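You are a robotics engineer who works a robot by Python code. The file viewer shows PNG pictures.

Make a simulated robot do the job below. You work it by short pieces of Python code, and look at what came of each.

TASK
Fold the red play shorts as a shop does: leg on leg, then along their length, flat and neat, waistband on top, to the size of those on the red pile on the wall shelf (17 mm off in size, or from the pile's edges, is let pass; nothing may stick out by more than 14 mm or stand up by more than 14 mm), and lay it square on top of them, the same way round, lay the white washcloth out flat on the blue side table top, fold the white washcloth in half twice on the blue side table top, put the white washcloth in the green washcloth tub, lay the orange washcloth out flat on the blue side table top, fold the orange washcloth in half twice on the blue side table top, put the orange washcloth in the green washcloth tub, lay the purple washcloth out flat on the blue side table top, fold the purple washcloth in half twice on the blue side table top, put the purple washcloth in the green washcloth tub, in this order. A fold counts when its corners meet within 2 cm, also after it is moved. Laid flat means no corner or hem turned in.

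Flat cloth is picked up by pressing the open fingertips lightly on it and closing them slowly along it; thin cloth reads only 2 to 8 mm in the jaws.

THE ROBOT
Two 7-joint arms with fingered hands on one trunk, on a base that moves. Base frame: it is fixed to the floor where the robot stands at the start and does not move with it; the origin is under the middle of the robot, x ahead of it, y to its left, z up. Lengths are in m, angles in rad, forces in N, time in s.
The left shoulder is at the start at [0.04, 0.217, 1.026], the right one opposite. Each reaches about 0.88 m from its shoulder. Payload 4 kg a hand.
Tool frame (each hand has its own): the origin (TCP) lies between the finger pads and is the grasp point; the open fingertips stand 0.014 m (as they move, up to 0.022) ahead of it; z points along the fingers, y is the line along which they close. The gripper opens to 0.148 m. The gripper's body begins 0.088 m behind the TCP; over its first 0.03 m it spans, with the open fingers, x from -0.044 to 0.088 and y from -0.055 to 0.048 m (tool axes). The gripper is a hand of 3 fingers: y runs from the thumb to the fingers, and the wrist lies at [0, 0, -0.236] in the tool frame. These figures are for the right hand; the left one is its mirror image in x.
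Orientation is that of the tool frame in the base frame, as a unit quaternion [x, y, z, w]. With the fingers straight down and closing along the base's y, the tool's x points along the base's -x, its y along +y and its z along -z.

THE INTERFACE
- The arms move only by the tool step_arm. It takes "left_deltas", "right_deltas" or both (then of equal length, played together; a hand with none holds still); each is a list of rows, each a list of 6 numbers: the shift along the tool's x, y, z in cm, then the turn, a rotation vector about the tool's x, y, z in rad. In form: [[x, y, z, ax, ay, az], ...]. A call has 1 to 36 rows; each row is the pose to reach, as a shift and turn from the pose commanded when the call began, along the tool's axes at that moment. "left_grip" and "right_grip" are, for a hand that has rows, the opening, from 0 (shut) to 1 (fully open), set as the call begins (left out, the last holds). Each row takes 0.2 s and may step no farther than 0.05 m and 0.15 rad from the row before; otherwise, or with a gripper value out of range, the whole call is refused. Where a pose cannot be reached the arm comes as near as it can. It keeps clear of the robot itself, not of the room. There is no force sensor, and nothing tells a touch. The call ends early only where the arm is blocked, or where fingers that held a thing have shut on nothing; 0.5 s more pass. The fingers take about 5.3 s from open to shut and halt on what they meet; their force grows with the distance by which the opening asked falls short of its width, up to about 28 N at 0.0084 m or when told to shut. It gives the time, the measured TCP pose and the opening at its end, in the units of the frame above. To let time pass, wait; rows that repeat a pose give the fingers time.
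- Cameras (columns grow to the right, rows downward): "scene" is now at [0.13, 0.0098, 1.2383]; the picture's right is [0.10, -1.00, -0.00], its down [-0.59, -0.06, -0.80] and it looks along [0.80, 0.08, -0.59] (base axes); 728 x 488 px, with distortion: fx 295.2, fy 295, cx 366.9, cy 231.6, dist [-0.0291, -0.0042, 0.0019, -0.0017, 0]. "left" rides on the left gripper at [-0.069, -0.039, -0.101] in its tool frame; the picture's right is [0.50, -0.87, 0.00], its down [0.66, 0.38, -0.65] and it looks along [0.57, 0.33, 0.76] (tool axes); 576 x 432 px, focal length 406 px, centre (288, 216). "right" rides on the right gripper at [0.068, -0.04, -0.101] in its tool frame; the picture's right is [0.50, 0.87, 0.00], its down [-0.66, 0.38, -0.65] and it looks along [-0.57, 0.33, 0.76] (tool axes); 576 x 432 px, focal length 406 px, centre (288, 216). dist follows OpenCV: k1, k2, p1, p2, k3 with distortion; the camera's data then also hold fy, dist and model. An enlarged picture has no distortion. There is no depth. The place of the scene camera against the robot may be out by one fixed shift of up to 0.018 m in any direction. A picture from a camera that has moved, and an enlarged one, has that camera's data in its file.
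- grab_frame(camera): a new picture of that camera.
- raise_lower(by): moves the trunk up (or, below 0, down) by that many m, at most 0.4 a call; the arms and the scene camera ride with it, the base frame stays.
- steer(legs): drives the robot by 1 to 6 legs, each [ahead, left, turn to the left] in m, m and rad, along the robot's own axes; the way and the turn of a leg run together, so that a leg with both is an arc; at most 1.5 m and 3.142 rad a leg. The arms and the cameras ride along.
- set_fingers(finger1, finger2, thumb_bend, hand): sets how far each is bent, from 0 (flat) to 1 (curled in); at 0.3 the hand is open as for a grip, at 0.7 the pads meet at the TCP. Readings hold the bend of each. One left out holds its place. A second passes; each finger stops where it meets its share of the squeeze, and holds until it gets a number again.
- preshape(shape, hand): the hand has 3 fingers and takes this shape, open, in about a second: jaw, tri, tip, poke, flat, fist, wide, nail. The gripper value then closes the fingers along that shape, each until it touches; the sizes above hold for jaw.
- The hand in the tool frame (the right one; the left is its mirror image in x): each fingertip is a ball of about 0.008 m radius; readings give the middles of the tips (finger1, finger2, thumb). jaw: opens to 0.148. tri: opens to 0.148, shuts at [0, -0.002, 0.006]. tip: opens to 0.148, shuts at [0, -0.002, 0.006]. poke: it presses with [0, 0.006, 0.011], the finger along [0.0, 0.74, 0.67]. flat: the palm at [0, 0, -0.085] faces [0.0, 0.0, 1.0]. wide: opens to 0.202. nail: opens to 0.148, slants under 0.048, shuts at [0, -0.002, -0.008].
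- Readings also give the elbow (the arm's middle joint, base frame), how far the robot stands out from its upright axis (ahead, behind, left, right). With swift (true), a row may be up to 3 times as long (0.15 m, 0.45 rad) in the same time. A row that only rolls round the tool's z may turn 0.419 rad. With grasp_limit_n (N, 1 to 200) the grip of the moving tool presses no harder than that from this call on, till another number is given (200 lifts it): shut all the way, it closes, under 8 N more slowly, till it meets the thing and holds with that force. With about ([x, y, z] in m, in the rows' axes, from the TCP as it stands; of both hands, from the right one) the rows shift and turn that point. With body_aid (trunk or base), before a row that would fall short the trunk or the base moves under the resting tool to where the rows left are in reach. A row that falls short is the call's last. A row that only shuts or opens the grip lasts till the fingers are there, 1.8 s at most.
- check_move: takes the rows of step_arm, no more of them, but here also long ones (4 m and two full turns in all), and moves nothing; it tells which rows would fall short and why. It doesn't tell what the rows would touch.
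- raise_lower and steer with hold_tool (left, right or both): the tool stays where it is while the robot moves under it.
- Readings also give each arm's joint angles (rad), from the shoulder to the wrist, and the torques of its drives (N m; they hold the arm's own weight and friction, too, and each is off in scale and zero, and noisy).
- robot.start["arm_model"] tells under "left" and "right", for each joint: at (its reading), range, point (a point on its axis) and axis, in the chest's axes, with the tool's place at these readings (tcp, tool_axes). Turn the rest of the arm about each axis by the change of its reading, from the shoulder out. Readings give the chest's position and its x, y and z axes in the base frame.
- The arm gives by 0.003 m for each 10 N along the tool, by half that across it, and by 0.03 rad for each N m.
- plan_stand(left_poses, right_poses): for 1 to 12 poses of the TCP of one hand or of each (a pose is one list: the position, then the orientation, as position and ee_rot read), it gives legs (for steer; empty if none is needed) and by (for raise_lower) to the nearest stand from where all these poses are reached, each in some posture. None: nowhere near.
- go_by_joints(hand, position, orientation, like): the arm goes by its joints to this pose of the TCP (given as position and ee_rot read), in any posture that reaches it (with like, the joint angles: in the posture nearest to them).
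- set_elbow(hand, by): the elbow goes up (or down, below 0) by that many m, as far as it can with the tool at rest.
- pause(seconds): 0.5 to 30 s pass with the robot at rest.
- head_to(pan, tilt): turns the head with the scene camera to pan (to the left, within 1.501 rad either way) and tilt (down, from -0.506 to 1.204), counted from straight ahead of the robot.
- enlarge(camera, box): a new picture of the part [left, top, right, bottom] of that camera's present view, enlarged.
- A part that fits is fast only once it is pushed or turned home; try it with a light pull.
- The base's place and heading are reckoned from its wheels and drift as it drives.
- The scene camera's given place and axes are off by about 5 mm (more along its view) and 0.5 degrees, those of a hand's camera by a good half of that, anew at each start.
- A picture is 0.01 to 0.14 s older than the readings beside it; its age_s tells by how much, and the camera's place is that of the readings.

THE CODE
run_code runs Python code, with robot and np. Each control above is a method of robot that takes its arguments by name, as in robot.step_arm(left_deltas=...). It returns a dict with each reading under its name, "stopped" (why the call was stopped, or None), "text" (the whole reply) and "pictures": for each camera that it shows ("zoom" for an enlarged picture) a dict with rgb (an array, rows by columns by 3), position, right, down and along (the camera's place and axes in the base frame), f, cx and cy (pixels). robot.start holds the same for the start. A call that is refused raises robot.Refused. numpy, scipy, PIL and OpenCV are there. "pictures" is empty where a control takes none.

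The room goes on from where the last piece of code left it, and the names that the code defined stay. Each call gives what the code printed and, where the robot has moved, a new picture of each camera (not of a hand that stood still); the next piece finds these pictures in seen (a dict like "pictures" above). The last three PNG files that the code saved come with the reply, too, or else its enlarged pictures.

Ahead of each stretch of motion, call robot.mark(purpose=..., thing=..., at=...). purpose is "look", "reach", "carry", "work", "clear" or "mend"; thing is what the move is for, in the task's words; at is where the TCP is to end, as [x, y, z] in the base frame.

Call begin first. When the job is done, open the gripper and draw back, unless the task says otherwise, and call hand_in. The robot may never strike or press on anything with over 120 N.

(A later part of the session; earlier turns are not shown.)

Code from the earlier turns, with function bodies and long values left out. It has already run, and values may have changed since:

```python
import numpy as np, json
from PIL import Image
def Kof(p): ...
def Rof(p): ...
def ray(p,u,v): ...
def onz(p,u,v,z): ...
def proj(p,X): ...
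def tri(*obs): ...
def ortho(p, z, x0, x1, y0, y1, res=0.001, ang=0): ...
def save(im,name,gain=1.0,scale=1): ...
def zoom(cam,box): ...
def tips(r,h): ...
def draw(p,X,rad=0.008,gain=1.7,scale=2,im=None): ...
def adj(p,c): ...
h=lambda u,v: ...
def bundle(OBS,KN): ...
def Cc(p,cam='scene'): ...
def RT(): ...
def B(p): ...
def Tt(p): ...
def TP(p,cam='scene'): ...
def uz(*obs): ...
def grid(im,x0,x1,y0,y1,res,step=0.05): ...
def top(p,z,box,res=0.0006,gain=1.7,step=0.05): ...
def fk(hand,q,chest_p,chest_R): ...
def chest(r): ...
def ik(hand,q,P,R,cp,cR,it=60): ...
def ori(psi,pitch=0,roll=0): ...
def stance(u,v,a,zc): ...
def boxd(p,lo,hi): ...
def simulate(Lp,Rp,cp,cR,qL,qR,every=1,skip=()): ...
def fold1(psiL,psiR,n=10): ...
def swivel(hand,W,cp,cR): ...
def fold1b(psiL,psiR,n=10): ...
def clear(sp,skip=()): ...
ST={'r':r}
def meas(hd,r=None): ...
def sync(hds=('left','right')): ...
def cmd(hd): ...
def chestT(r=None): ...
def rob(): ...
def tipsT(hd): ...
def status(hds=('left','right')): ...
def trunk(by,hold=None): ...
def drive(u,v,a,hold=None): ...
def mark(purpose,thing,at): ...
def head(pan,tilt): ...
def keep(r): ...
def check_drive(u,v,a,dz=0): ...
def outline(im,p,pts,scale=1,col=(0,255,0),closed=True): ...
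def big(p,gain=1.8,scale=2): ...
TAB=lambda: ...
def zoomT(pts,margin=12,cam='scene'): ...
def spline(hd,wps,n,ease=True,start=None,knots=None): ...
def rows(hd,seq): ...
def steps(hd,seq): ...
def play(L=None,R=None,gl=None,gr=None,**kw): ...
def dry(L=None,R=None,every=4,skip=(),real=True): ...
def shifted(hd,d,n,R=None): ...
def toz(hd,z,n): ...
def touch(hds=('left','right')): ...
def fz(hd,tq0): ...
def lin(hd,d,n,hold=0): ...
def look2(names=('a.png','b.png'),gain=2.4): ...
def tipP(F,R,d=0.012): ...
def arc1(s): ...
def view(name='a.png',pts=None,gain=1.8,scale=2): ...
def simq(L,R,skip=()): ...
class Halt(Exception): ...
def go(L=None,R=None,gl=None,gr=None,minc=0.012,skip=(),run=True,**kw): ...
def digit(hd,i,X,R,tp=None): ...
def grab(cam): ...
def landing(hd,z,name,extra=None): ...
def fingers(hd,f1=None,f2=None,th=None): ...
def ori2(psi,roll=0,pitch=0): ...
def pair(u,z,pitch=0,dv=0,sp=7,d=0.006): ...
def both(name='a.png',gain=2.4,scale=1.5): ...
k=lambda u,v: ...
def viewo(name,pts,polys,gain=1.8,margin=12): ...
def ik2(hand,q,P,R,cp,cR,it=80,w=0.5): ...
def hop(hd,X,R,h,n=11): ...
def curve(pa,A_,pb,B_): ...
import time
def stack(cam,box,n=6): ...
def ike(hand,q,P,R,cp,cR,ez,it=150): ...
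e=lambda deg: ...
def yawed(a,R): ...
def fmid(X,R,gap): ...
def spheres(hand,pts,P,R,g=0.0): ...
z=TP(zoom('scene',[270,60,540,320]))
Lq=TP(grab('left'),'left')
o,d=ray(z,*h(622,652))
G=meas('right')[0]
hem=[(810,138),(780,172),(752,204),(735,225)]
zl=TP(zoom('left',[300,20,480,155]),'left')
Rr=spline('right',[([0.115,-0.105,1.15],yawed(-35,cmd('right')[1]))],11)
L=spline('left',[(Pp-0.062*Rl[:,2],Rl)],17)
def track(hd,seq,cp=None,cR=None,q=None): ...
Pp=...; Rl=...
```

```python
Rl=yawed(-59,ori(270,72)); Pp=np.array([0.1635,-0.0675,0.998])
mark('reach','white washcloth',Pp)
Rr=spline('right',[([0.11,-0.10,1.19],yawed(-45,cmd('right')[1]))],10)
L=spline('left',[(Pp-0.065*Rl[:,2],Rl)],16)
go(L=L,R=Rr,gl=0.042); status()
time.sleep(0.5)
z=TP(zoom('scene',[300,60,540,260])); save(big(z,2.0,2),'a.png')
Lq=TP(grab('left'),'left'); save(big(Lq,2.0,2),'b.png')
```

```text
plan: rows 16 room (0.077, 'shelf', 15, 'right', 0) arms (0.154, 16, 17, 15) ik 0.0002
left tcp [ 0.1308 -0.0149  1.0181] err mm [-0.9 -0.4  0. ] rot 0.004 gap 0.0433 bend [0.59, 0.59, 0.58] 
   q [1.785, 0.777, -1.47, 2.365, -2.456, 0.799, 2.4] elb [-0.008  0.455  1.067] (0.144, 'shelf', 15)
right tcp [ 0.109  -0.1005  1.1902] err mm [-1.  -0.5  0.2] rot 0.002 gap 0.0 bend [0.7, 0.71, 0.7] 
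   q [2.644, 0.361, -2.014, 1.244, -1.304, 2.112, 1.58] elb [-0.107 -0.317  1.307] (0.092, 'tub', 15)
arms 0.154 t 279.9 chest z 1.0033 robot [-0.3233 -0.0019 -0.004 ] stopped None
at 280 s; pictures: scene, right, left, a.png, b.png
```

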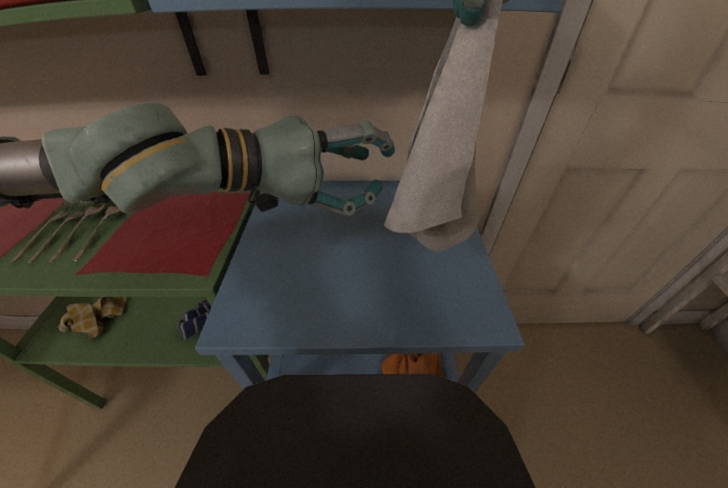

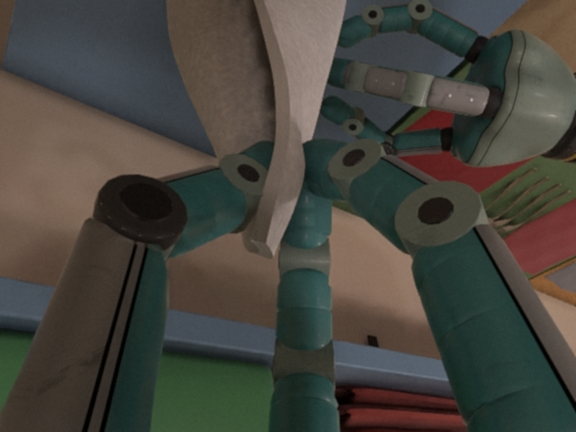

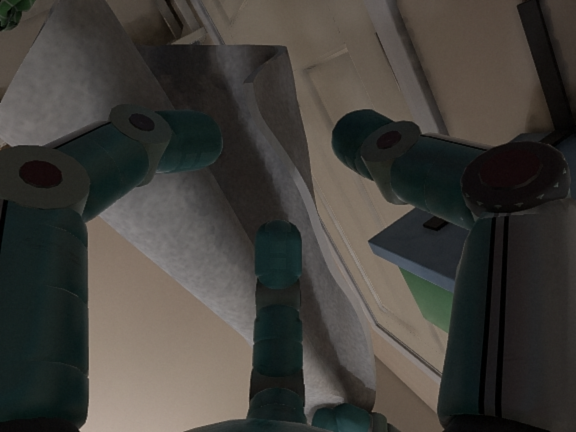

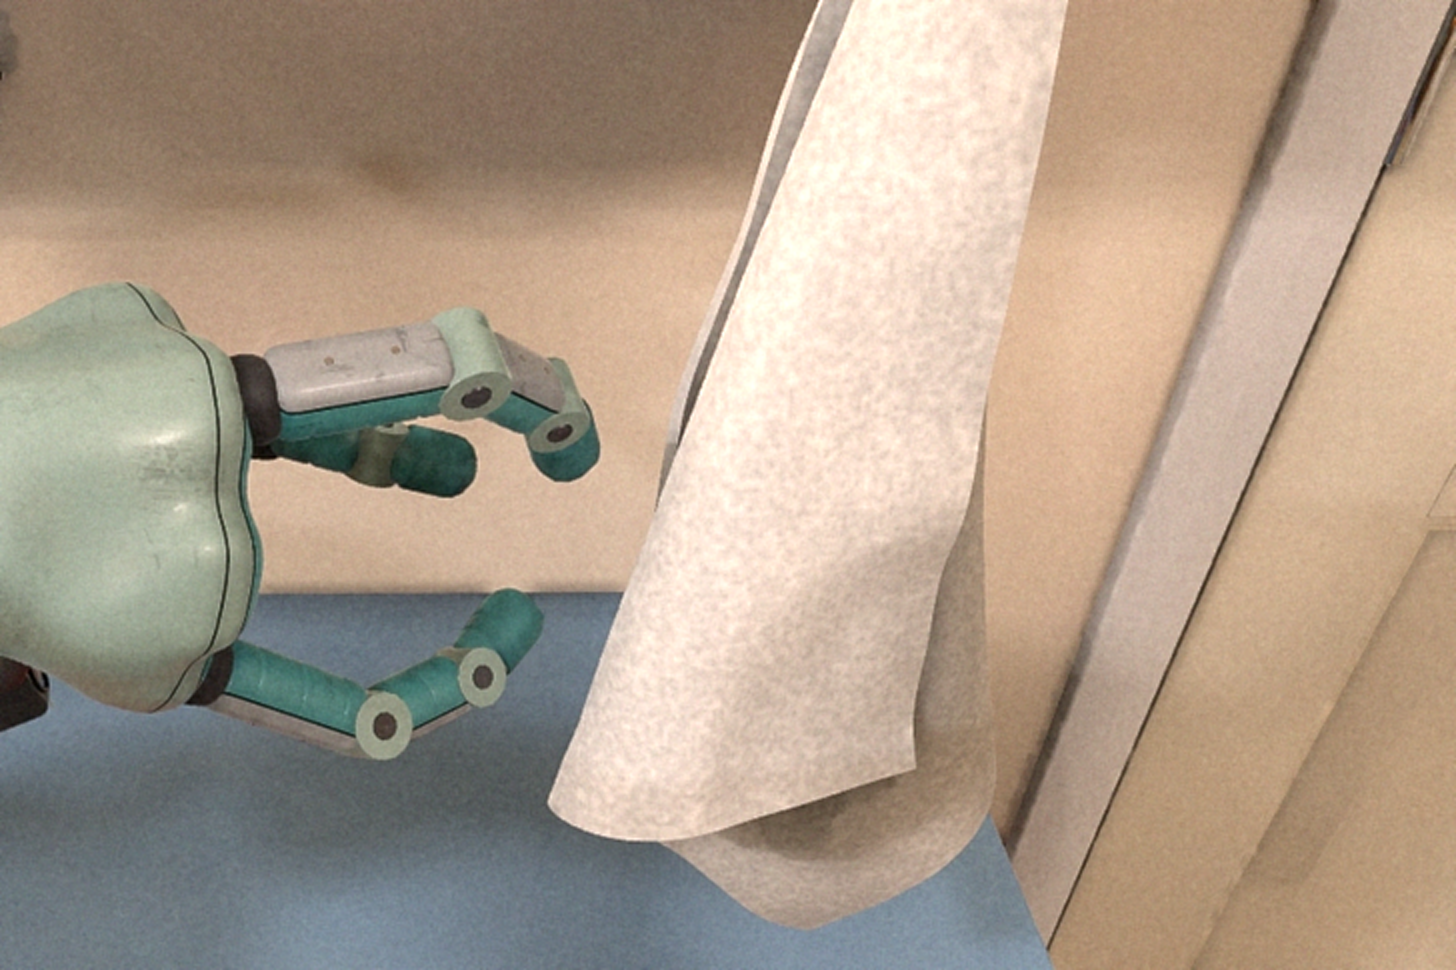

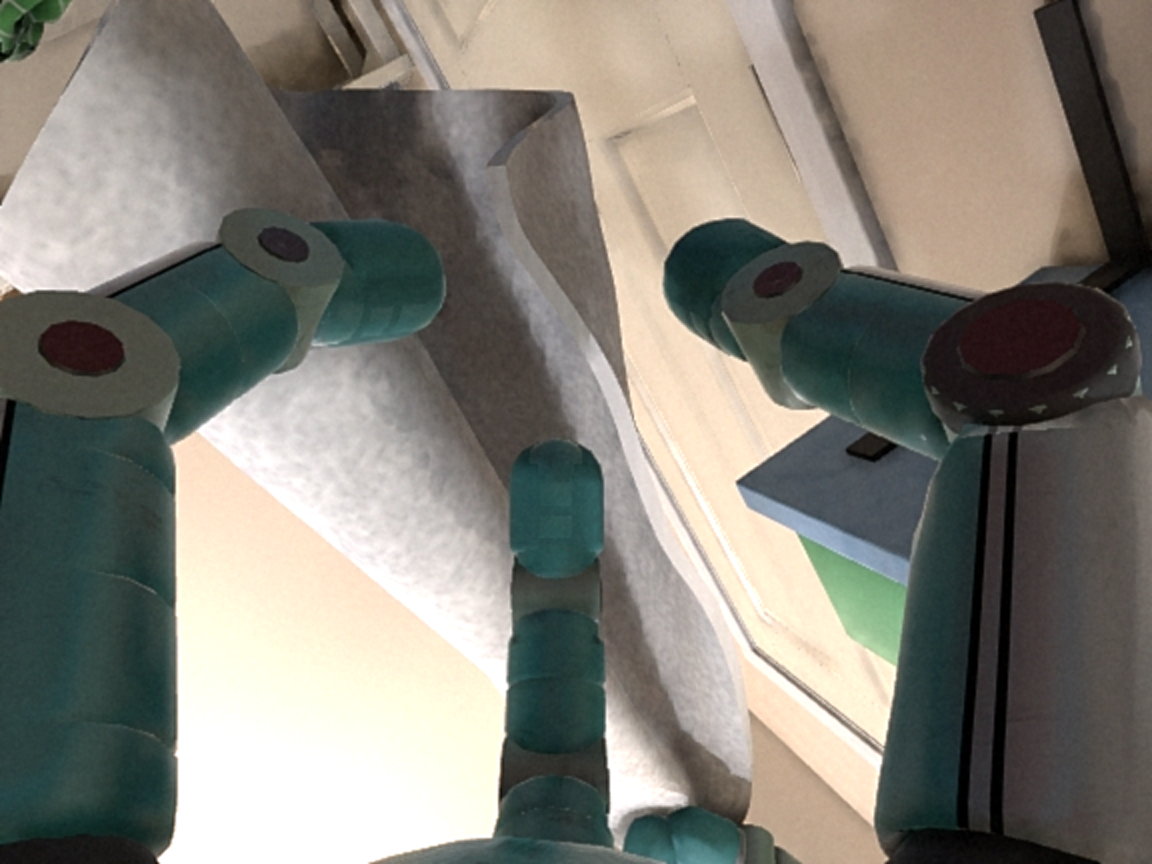

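```python
z=TP(zoom('scene',[300,60,540,260])); Lq=TP(grab('left'),'left'); G=meas('right')[0]
save(big(z,2.0,2),'a.png'); 
o,d=ray(Lq,*h(497,165)); print('cam',o,d)
for t in np.arange(0.13,0.20,0.015): X=o+d*t; print(np.round(X,3),round(np.linalg.norm(X-G),3),np.round(proj(z,X)*2,0))
curve(z,[(664,470),(675,400),(705,330),(740,240),(770,130)],Lq,[(497,165),(505,215),(530,265),(570,320),(605,380),(635,460),(665,530),(715,610),(738,690),(745,780)])
im=big(Lq,2.4,2); im=draw(Lq,[Pp,[0.152,-0.056,0.982]],0.002,im=im); Image.fromarray(im).save('b.png')
```

```text
cam [0.1061 0.1103 0.9878] [ 0.2656 -0.964  -0.0155]
[ 0.141 -0.015  0.986] 0.224 [[484. 589.]]
[ 0.145 -0.03   0.985] 0.22 [[533. 582.]]
[ 0.149 -0.044  0.985] 0.216 [[581. 575.]]
[ 0.153 -0.058  0.985] 0.214 [[628. 568.]]
[ 0.157 -0.073  0.985] 0.213 [[675. 561.]]
(664, 470) (array([ 0.1518, -0.0657,  1.0179]), [0.0, 0.0])
(675, 400) (array([ 0.1531, -0.0669,  1.0383]), [0.0001, 0.0001])
(705, 330) (array([ 0.1518, -0.0725,  1.0585]), [0.0, 0.0])
(740, 240) (array([ 0.151 , -0.0784,  1.0821]), [0.0, 0.0])
(770, 130) (array([ 0.1525, -0.0823,  1.1075]), [0.0002, 0.0002])
at 280 s; pictures: a.png, b.png
```

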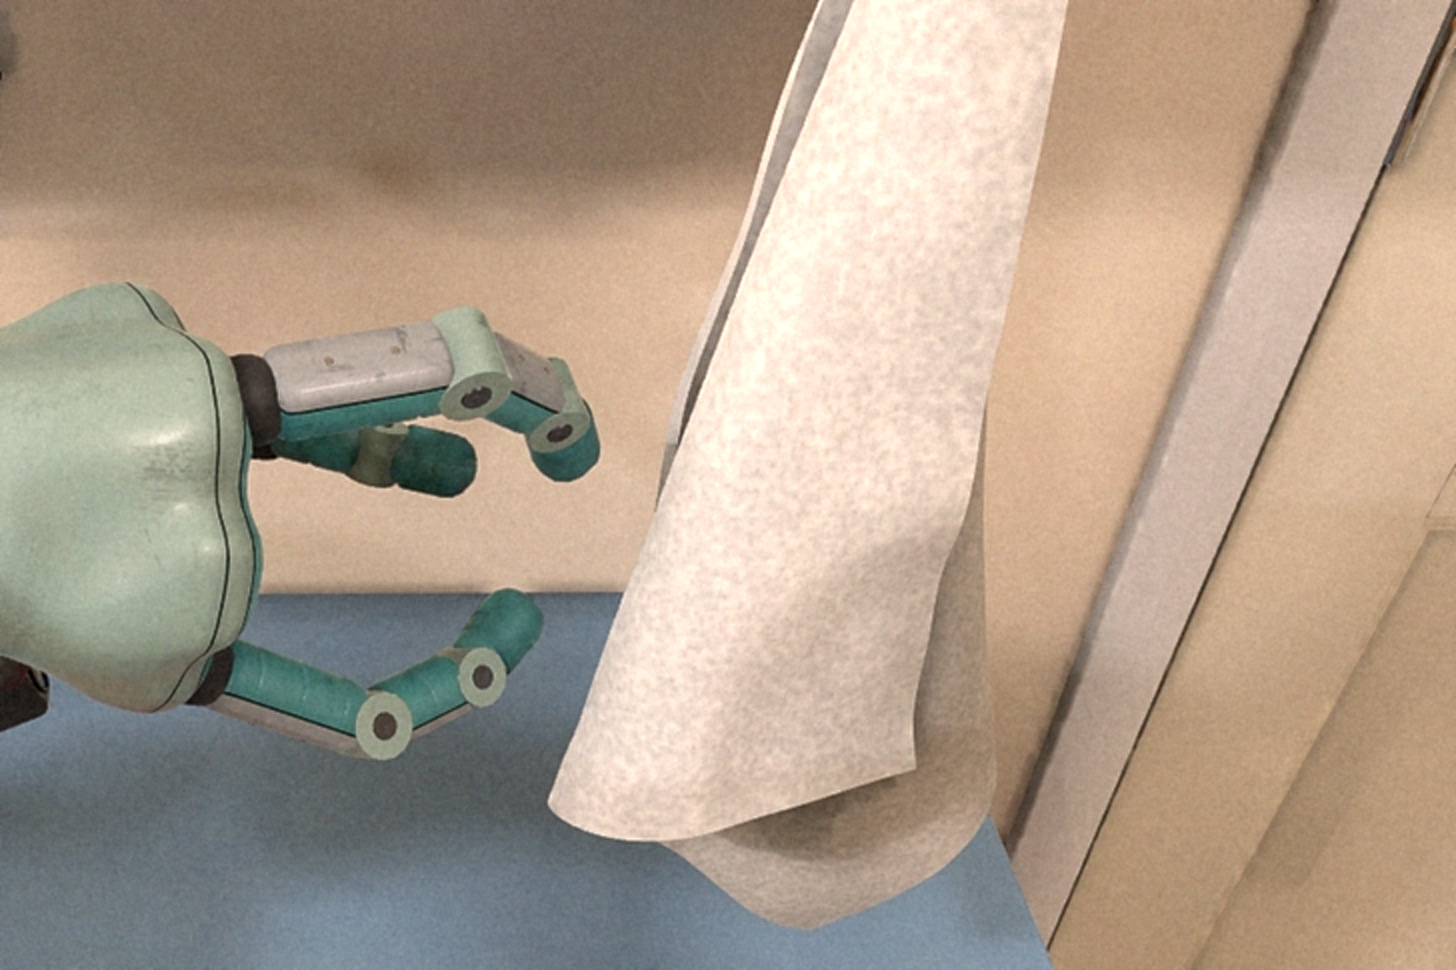

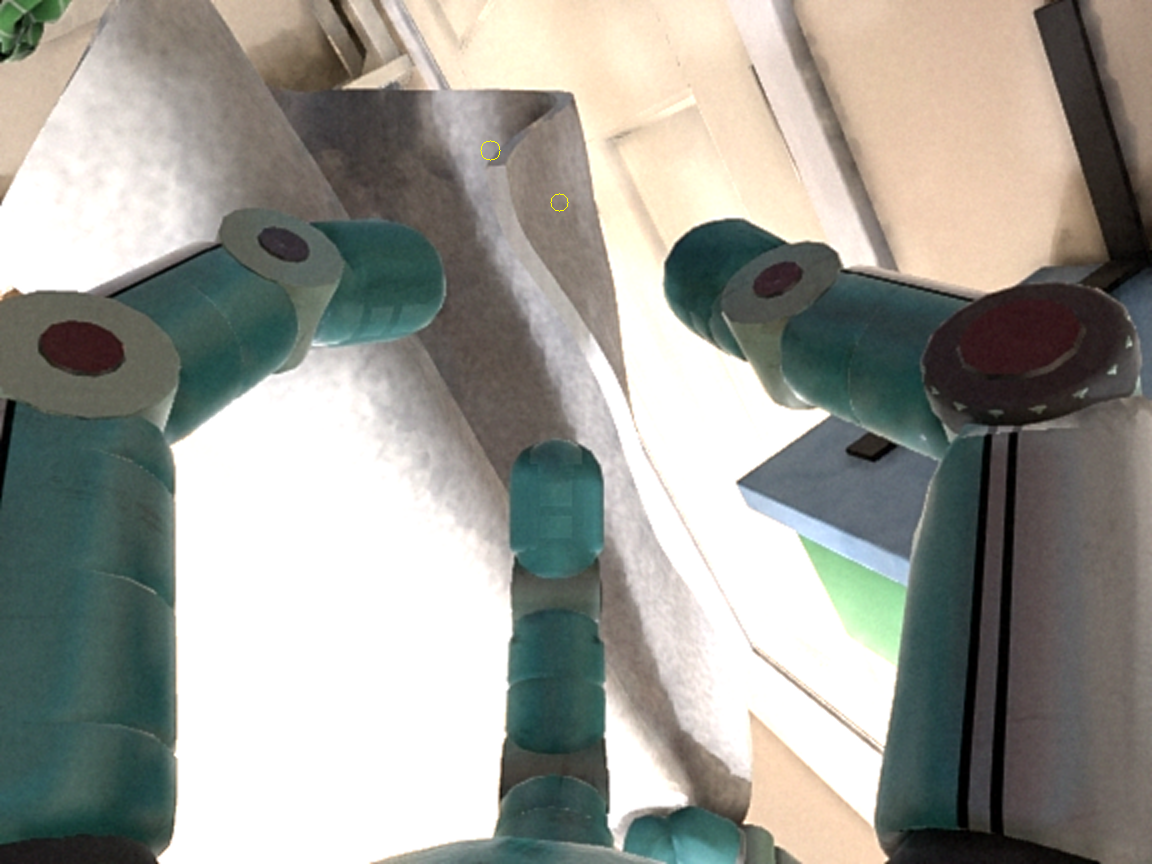

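```python
Pg=np.array([0.1578,-0.0726,1.004]); mark('reach','white washcloth',Pg)
L=spline('left',[(Pg-0.03*Rl[:,2],Rl),(Pg,Rl)],8)
go(L=L); 
Lq=TP(grab('left'),'left'); save(big(Lq,2.2,2),'b.png')
z=TP(zoom('scene',[300,60,540,260])); save(big(z,2.0,2),'a.png')
```

```text
plan: rows 8 room (0.092, 'tub', 15, 'right', 0) arms (0.131, 15, 17, 6) ik 0.0002
at 285 s; pictures: scene, left, b.png, a.png
```

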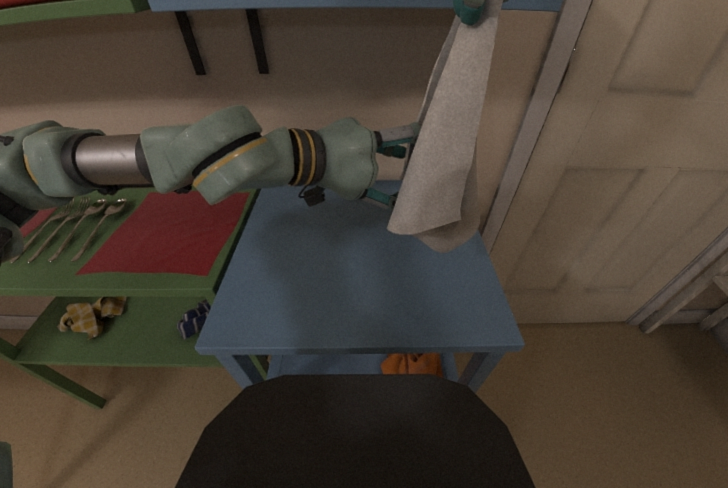

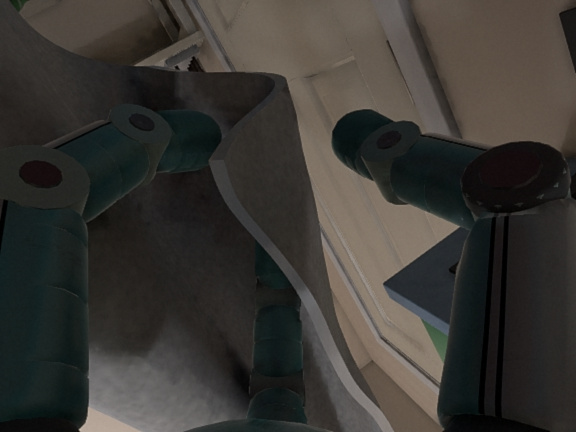

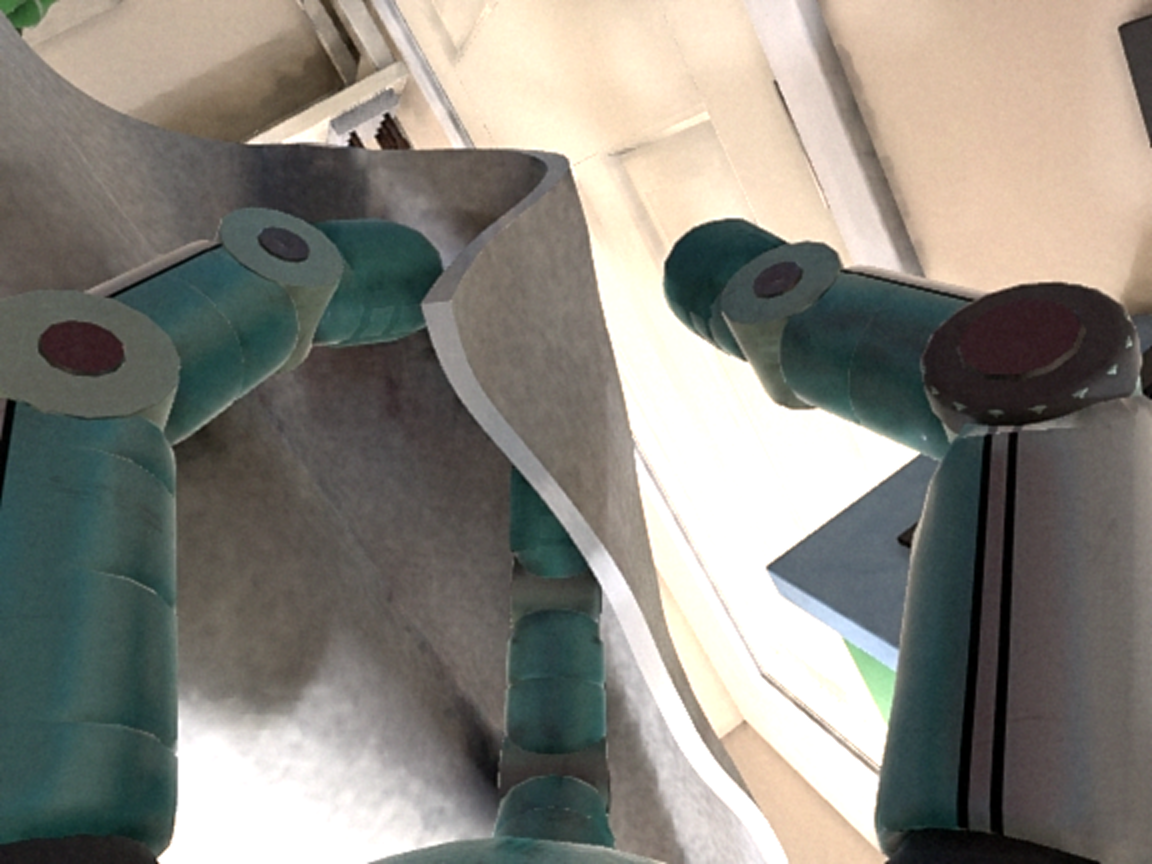

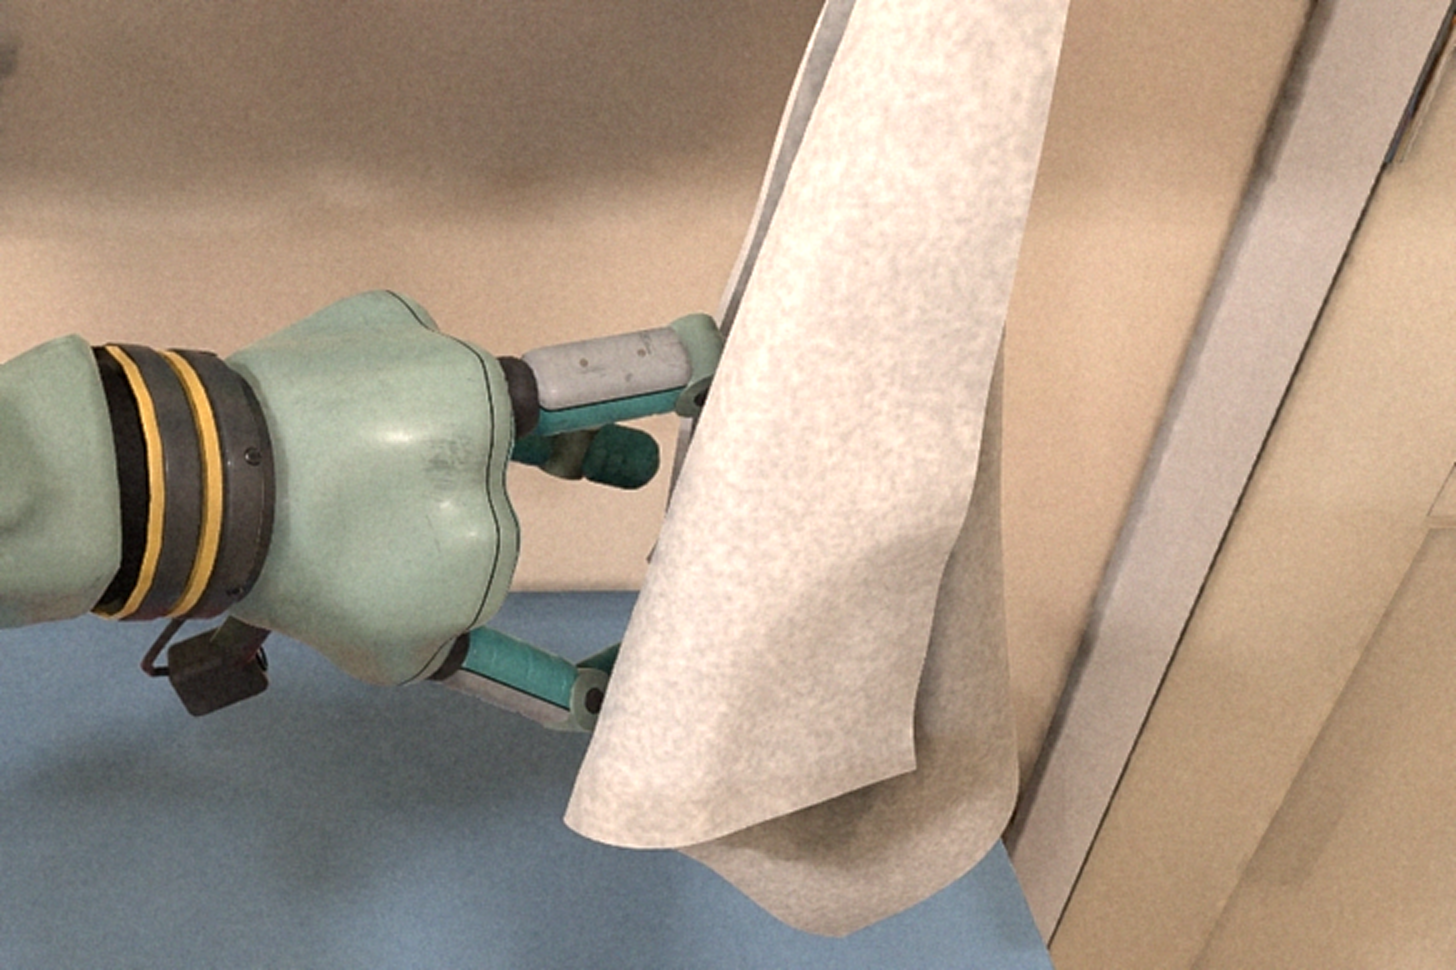

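```python
P,R=cmd('left'); L=shifted('left',0.003*e(31),6); L+=[L[-1]]*2
go(L=L,gl=0.0); status(['left'])
save(big(grab('left'),2.2,1.5),'b.png')
mark('carry','white washcloth',[0.15,0.10,1.06])
Lw=[([0.155,0.02,1.02],yawed(-62,ori(262,48))),([0.15,0.098,1.06],ori2(180,-6,32))]
Rw_=[([0.125,-0.103,1.15],ori2(135,12,18)),([0.15,-0.098,1.06],ori2(180,22,32))]
L=spline('left',Lw,17,knots=[0.45,1]); Rr=spline('right',Rw_,17,knots=[0.45,1])
print([round(float(np.linalg.norm(a[0]+0.006*a[1][:,2]-b[0]-0.006*b[1][:,2])),3) for a,b in zip(L,Rr)])
dry(L=L,R=Rr,every=4)
```

```text
plan: rows 8 room (0.092, 'tub', 15, 'right', 0) arms (0.131, 15, 17, 0) ik 0.0001
left tcp [ 0.1595 -0.0707  1.0046] err mm [-0.9  0.4  0.6] rot 0.004 gap 0.0 bend [0.7, 0.69, 0.7] 
   q [1.724, 0.597, -1.471, 2.232, -2.573, 0.845, 2.421] elb [0.032 0.4   1.055] (0.131, 'shelf', 15)
t 290.7 chest z 1.0026 robot [-0.3233 -0.0019 -0.004 ] stopped None
[0.19, 0.188, 0.185, 0.182, 0.18, 0.179, 0.177, 0.177, 0.176, 0.176, 0.177, 0.178, 0.18, 0.183, 0.188, 0.192, 0.193]
left rows 17 max step (np.float64(0.0148), 0.1)
right rows 17 max step (np.float64(0.0133), 0.115)
0  | l e0.000 q4 2.21 q6 0.81 q7 2.39 elb [0.03 0.4  1.06] (0.129, 'shelf', 15) | r e0.000 q4 1.23 q6 2.10 q7 1.55 elb [-0.1  -0.32  1.3 ] (0.091, 'tub', 15) | arms 0.131 (15, 17)
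4  | l e0.000 q4 2.12 q6 0.75 q7 1.89 elb [-0.01  0.43  1.13] (0.104, 'shelf', 15) | r e0.000 q4 1.42 q6 1.91 q7 1.35 elb [-0.1  -0.34  1.29] (0.092, 'shelf', 17) | arms 0.132 (15, 17)
8  | l e0.000 q4 2.01 q6 1.03 q7 1.39 elb [-0.03  0.43  1.17] (0.084, 'shelf', 15) | r e0.000 q4 1.64 q6 1.69 q7 1.16 elb [-0.1  -0.38  1.27] (0.085, 'shelf', 17) | arms 0.132 (16, 17)
12  | l e0.000 q4 1.97 q6 1.29 q7 1.10 elb [-0.06  0.41  1.23] (0.079, 'shelf', 18) | r e0.000 q4 1.87 q6 1.45 q7 1.00 elb [-0.09 -0.41  1.24] (0.082, 'shelf', 16) | arms 0.136 (16, 17)
16  | l e0.000 q4 1.97 q6 1.44 q7 0.93 elb [-0.08  0.38  1.27] (0.076, 'shelf', 18) | r e0.000 q4 2.01 q6 1.26 q7 0.85 elb [-0.08 -0.44  1.21] (0.065, 'shelf', 18) | arms 0.148 (15, 16)
every row is in reach
left fingertips at the last pose, as now bent (base frame): [[0.552, 0.129, 1.052], [0.548, 0.117, 1.052], [0.563, 0.121, 1.06]]
right fingertips at the last pose, as now bent (base frame): [[0.512, -0.071, 1.051], [0.51, -0.063, 1.054], [0.522, -0.067, 1.06]]
at 291 s; pictures: scene, left, b.png
```

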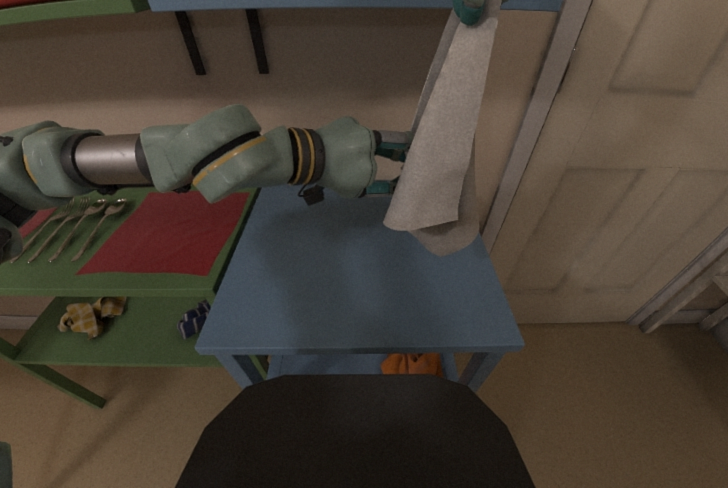

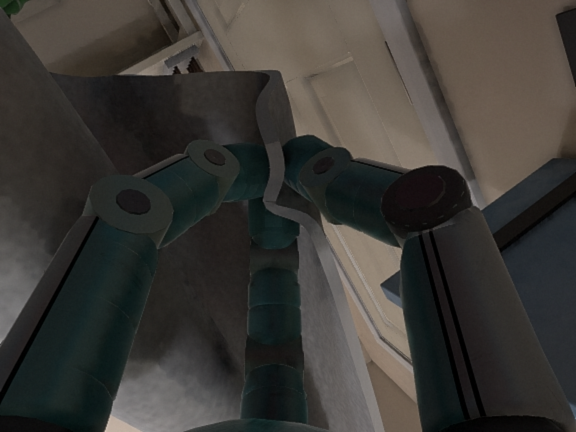

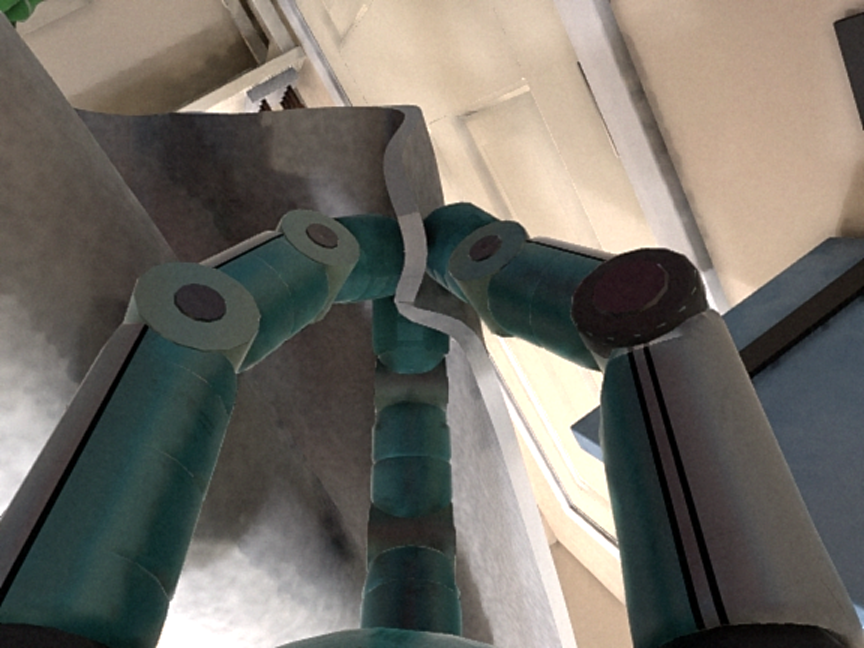

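```python
go(L=L,R=Rr); status()
z=TP(zoom('scene',[230,60,510,300])); save(big(z,2.0,2),'a.png'); both('b.png',2.0)
```

```text
plan: rows 17 room (0.065, 'shelf', 18, 'right', 16) arms (0.131, 15, 17, 0) ik 0.0001
left tcp [0.1495 0.0978 1.0604] err mm [-0.5 -0.2  0.4] rot 0.005 gap 0.0 bend [0.7, 0.69, 0.7] 
   q [2.531, 0.536, -1.918, 1.983, -1.696, 1.44, 0.932] elb [-0.086  0.382  1.267] (0.077, 'shelf', 18)
right tcp [ 0.1494 -0.0989  1.0607] err mm [-0.6 -0.9  0.7] rot 0.008 gap 0.0 bend [0.7, 0.71, 0.7] 
   q [2.407, 0.745, -1.81, 2.025, -1.616, 1.26, 0.846] elb [-0.088 -0.44   1.213] (0.065, 'shelf', 18)
arms 0.149 t 295.0 chest z 1.0031 robot [-0.3233 -0.0019 -0.004 ] stopped None
at 298 s; pictures: scene, right, left, a.png, b.png
```

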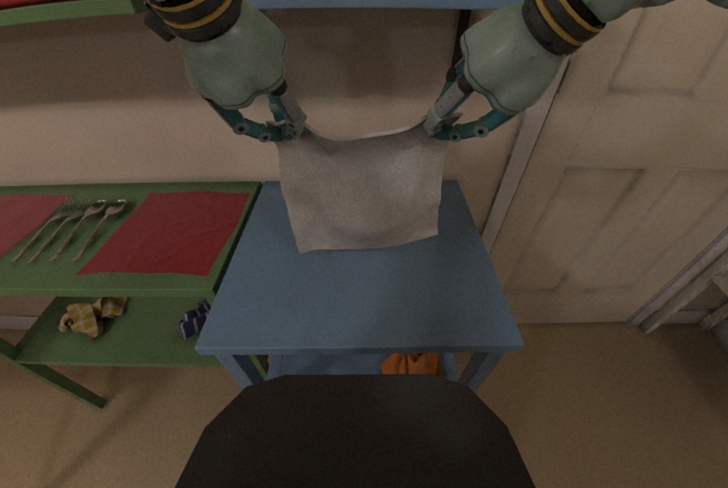

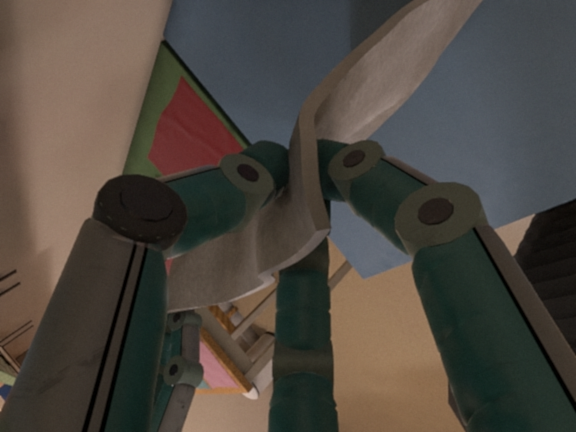

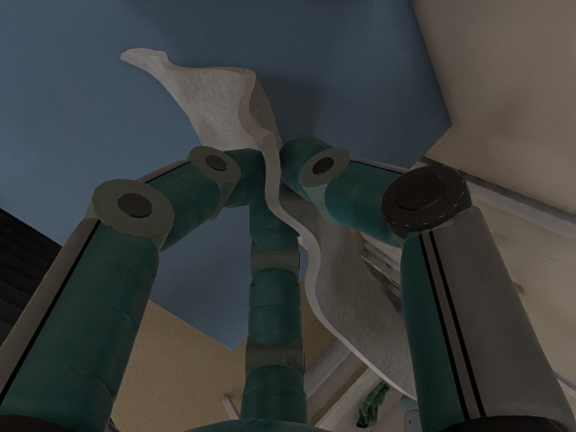

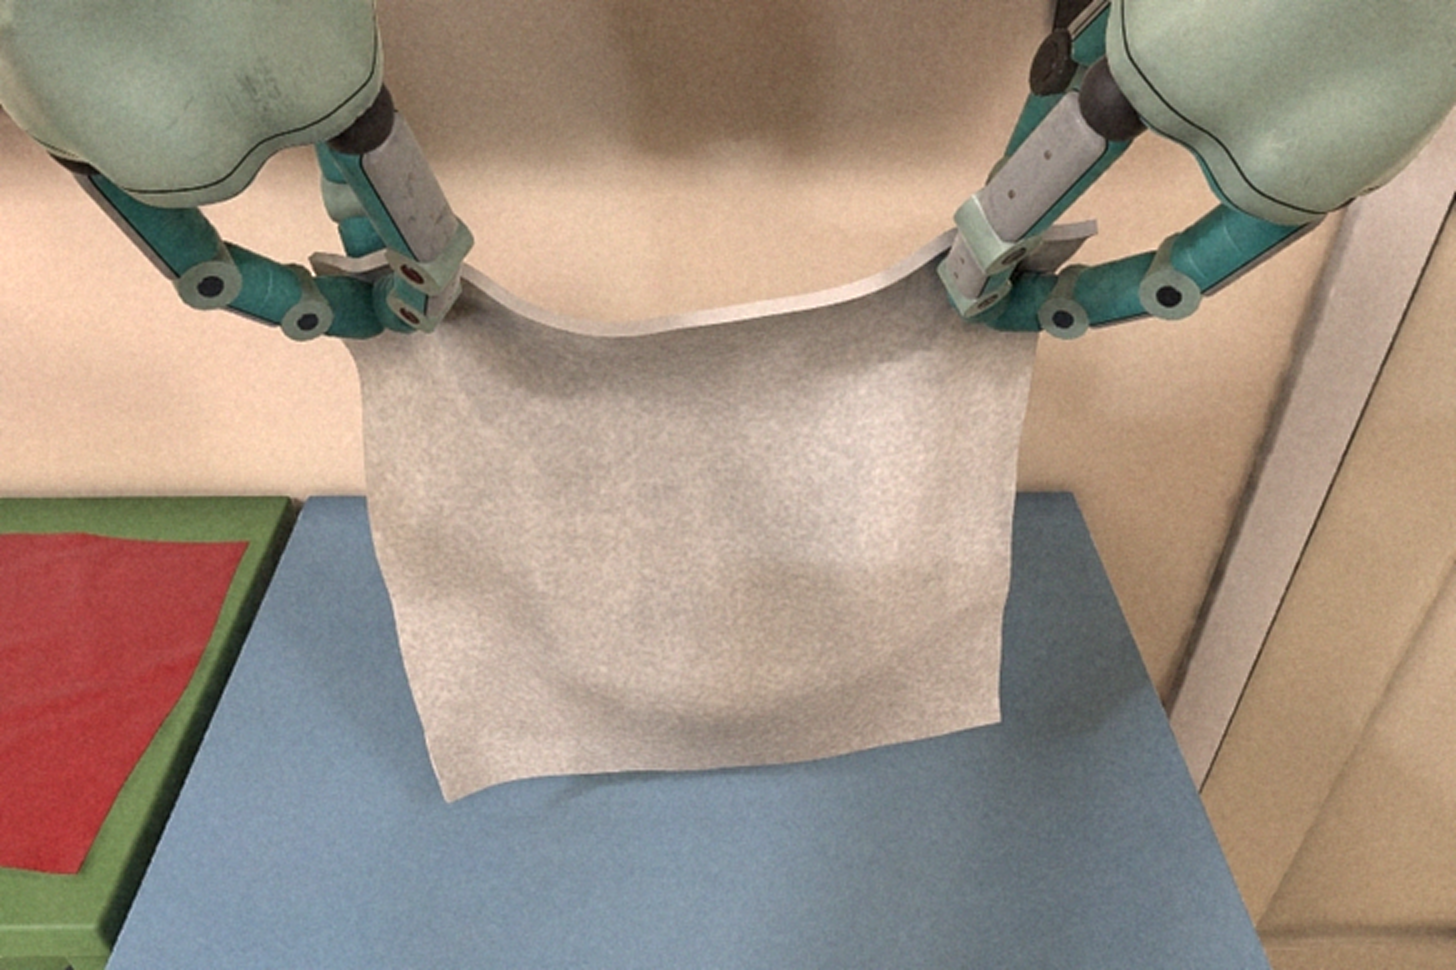

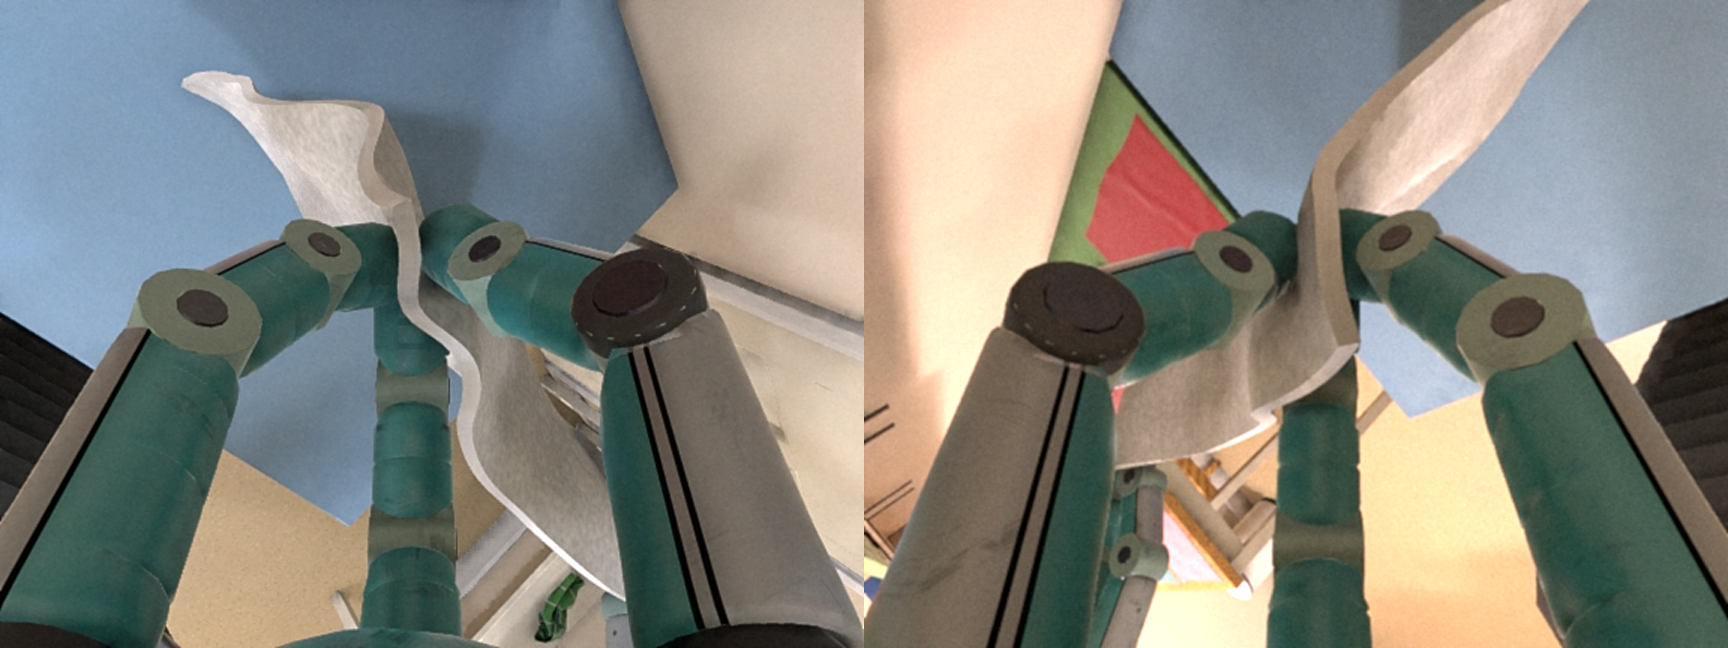

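```python
z=TP(zoom('scene',[230,60,510,300])); Lq=TP(grab('left'),'left')
print('C',tri((z,*h(448,802)),(Lq,*k(183,85))))
def duo(u,zz,pitch,half,rl,rr,dv=0.0):
    return tipP([u,dv+half,zz],ori2(180,rl,pitch),0.006),tipP([u,dv-half,zz],ori2(180,rr,pitch),0.006)
W=[duo(0.27,1.038,55,0.100,-8,22),duo(0.362,1.026,62,0.101,-8,22),duo(0.315,1.003,58,0.101,-8,22),duo(0.26,0.973,52,0.101,-8,20),duo(0.19,0.915,42,0.101,-7,18),duo(0.13,0.85,31,0.101,-6,15),duo(0.088,0.798,22,0.101,-5,12)]
kn=[0.17,0.35,0.48,0.58,0.71,0.84,1]
L=spline('left',[w[0] for w in W],34,knots=kn); Rr=spline('right',[w[1] for w in W],34,knots=kn)
dry(L=L,R=Rr,every=5)
```

```text
C (array([0.1586, 0.1107, 0.8045]), [0.0029, 0.0029])
left rows 34 max step (np.float64(0.0228), 0.074)
right rows 34 max step (np.float64(0.0229), 0.074)
0  | l e0.000 q4 1.97 q6 1.42 q7 0.94 elb [-0.08  0.38  1.26] (0.072, 'shelf', 18) | r e0.000 q4 2.01 q6 1.24 q7 0.85 elb [-0.08 -0.44  1.21] (0.061, 'shelf', 18) | arms 0.149 (15, 16)
5  | l e0.000 q4 2.00 q6 1.19 q7 1.24 elb [-0.05  0.38  1.23] (0.02, 'shelf', 18) | r e0.000 q4 2.00 q6 0.97 q7 1.07 elb [-0.05 -0.44  1.18] (0.026, 'shelf', 18) | arms 0.158 (16, 16)
10  | l e0.000 q4 1.76 q6 1.04 q7 1.26 elb [-0.01  0.36  1.2 ] (0.023, 'shelf', 13) | r e0.000 q4 1.74 q6 0.78 q7 1.04 elb [-0.01 -0.41  1.15] (0.021, 'shelf', 13) | arms 0.160 (16, 16)
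15  | l e0.000 q4 1.90 q6 1.11 q7 1.33 elb [-0.01  0.37  1.2 ] (0.05, 'shelf', 18) | r e0.000 q4 1.89 q6 0.85 q7 1.14 elb [-0.02 -0.43  1.14] (0.053, 'shelf', 14) | arms 0.160 (16, 16)
20  | l e0.000 q4 2.15 q6 1.22 q7 1.41 elb [-0.02  0.39  1.2 ] (0.099, 'shelf', 18) | r e0.000 q4 2.16 q6 1.05 q7 1.26 elb [-0.04 -0.44  1.15] (0.107, 'shelf', 18) | arms 0.156 (15, 15)
25  | l e0.000 q4 2.33 q6 1.30 q7 1.52 elb [-0.01  0.38  1.19] (0.141, 'top', 15) | r e0.000 q4 2.35 q6 1.18 q7 1.40 elb [-0.03 -0.43  1.14] (0.138, 'top', 15) | arms 0.148 (15, 15)
30  | l e0.000 q4 2.41 q6 1.31 q7 1.60 elb [0.01 0.37 1.16] (0.089, 'top', 15) | r e0.000 q4 2.43 q6 1.24 q7 1.50 elb [-0.01 -0.42  1.12] (0.087, 'top', 15) | arms 0.139 (15, 15)
33  | l e0.000 q4 2.41 q6 1.30 q7 1.60 elb [0.02 0.37 1.15] (0.075, 'top', 15) | r e0.000 q4 2.43 q6 1.25 q7 1.50 elb [ 0.   -0.41  1.12] (0.073, 'top', 15) | arms 0.136 (15, 15)
every row is in reach
left fingertips at the last pose, as now bent (base frame): [[0.488, 0.145, 0.796], [0.486, 0.135, 0.797], [0.501, 0.139, 0.801]]
right fingertips at the last pose, as now bent (base frame): [[0.447, -0.063, 0.794], [0.445, -0.054, 0.797], [0.458, -0.059, 0.801]]
at 298 s; pictures: scene, 497_zoom.png
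```

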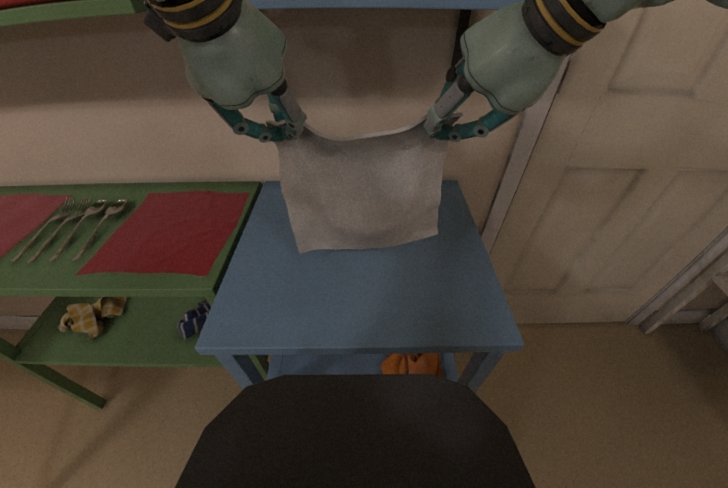

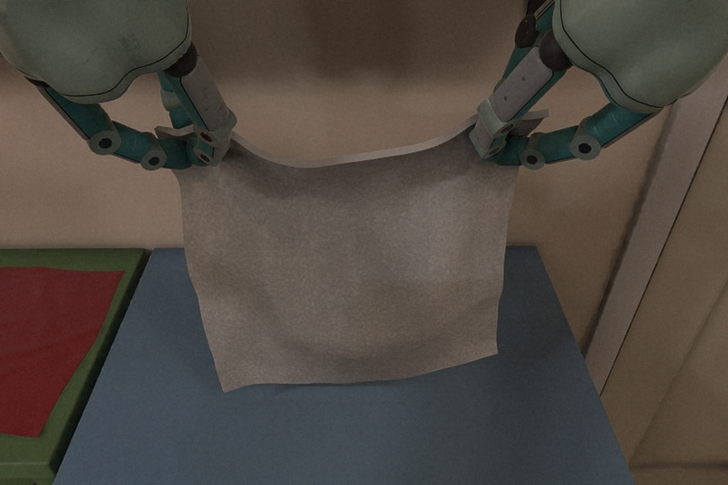

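```python
mark('carry','white washcloth',[0.086,0.101,0.803])
W=[duo(0.235,1.047,62,0.100,-9,22),duo(0.365,1.038,72,0.101,-10,22),duo(0.32,1.016,66,0.101,-10,22),duo(0.262,0.985,57,0.101,-9,20),duo(0.19,0.925,44,0.101,-7,18),duo(0.128,0.856,32,0.101,-6,15),duo(0.085,0.798,22,0.101,-5,12)]
kn=[0.17,0.37,0.49,0.59,0.72,0.85,1]
L=spline('left',[w[0] for w in W],35,knots=kn); Rr=spline('right',[w[1] for w in W],35,knots=kn)
go(L=L,R=Rr,minc=0.02); status()
z=view('a.png'); both('b.png',2.0)
```

```text
plan: rows 35 room (0.024, 'shelf', 18, 'left', 8) arms (0.136, 15, 15, 34) ik 0.0002
left tcp [0.082  0.1015 0.8042] err mm [-0.7 -0.   0.7] rot 0.004 gap 0.0 bend [0.71, 0.69, 0.7] 
   q [2.079, 0.494, -2.089, 2.436, -2.269, 1.312, 1.618] elb [0.016 0.369 1.154] (0.076, 'top', 15)
right tcp [ 0.0825 -0.1026  0.8036] err mm [-0.3 -0.4  0.2] rot 0.003 gap 0.0 bend [0.7, 0.71, 0.7] 
   q [2.0, 0.644, -2.028, 2.457, -2.307, 1.264, 1.522] elb [ 0.    -0.412  1.12 ] (0.073, 'top', 15)
arms 0.137 t 305.7 chest z 1.0032 robot [-0.3233 -0.0019 -0.004 ] stopped None
at 306 s; pictures: scene, right, left, a.png, b.png
```

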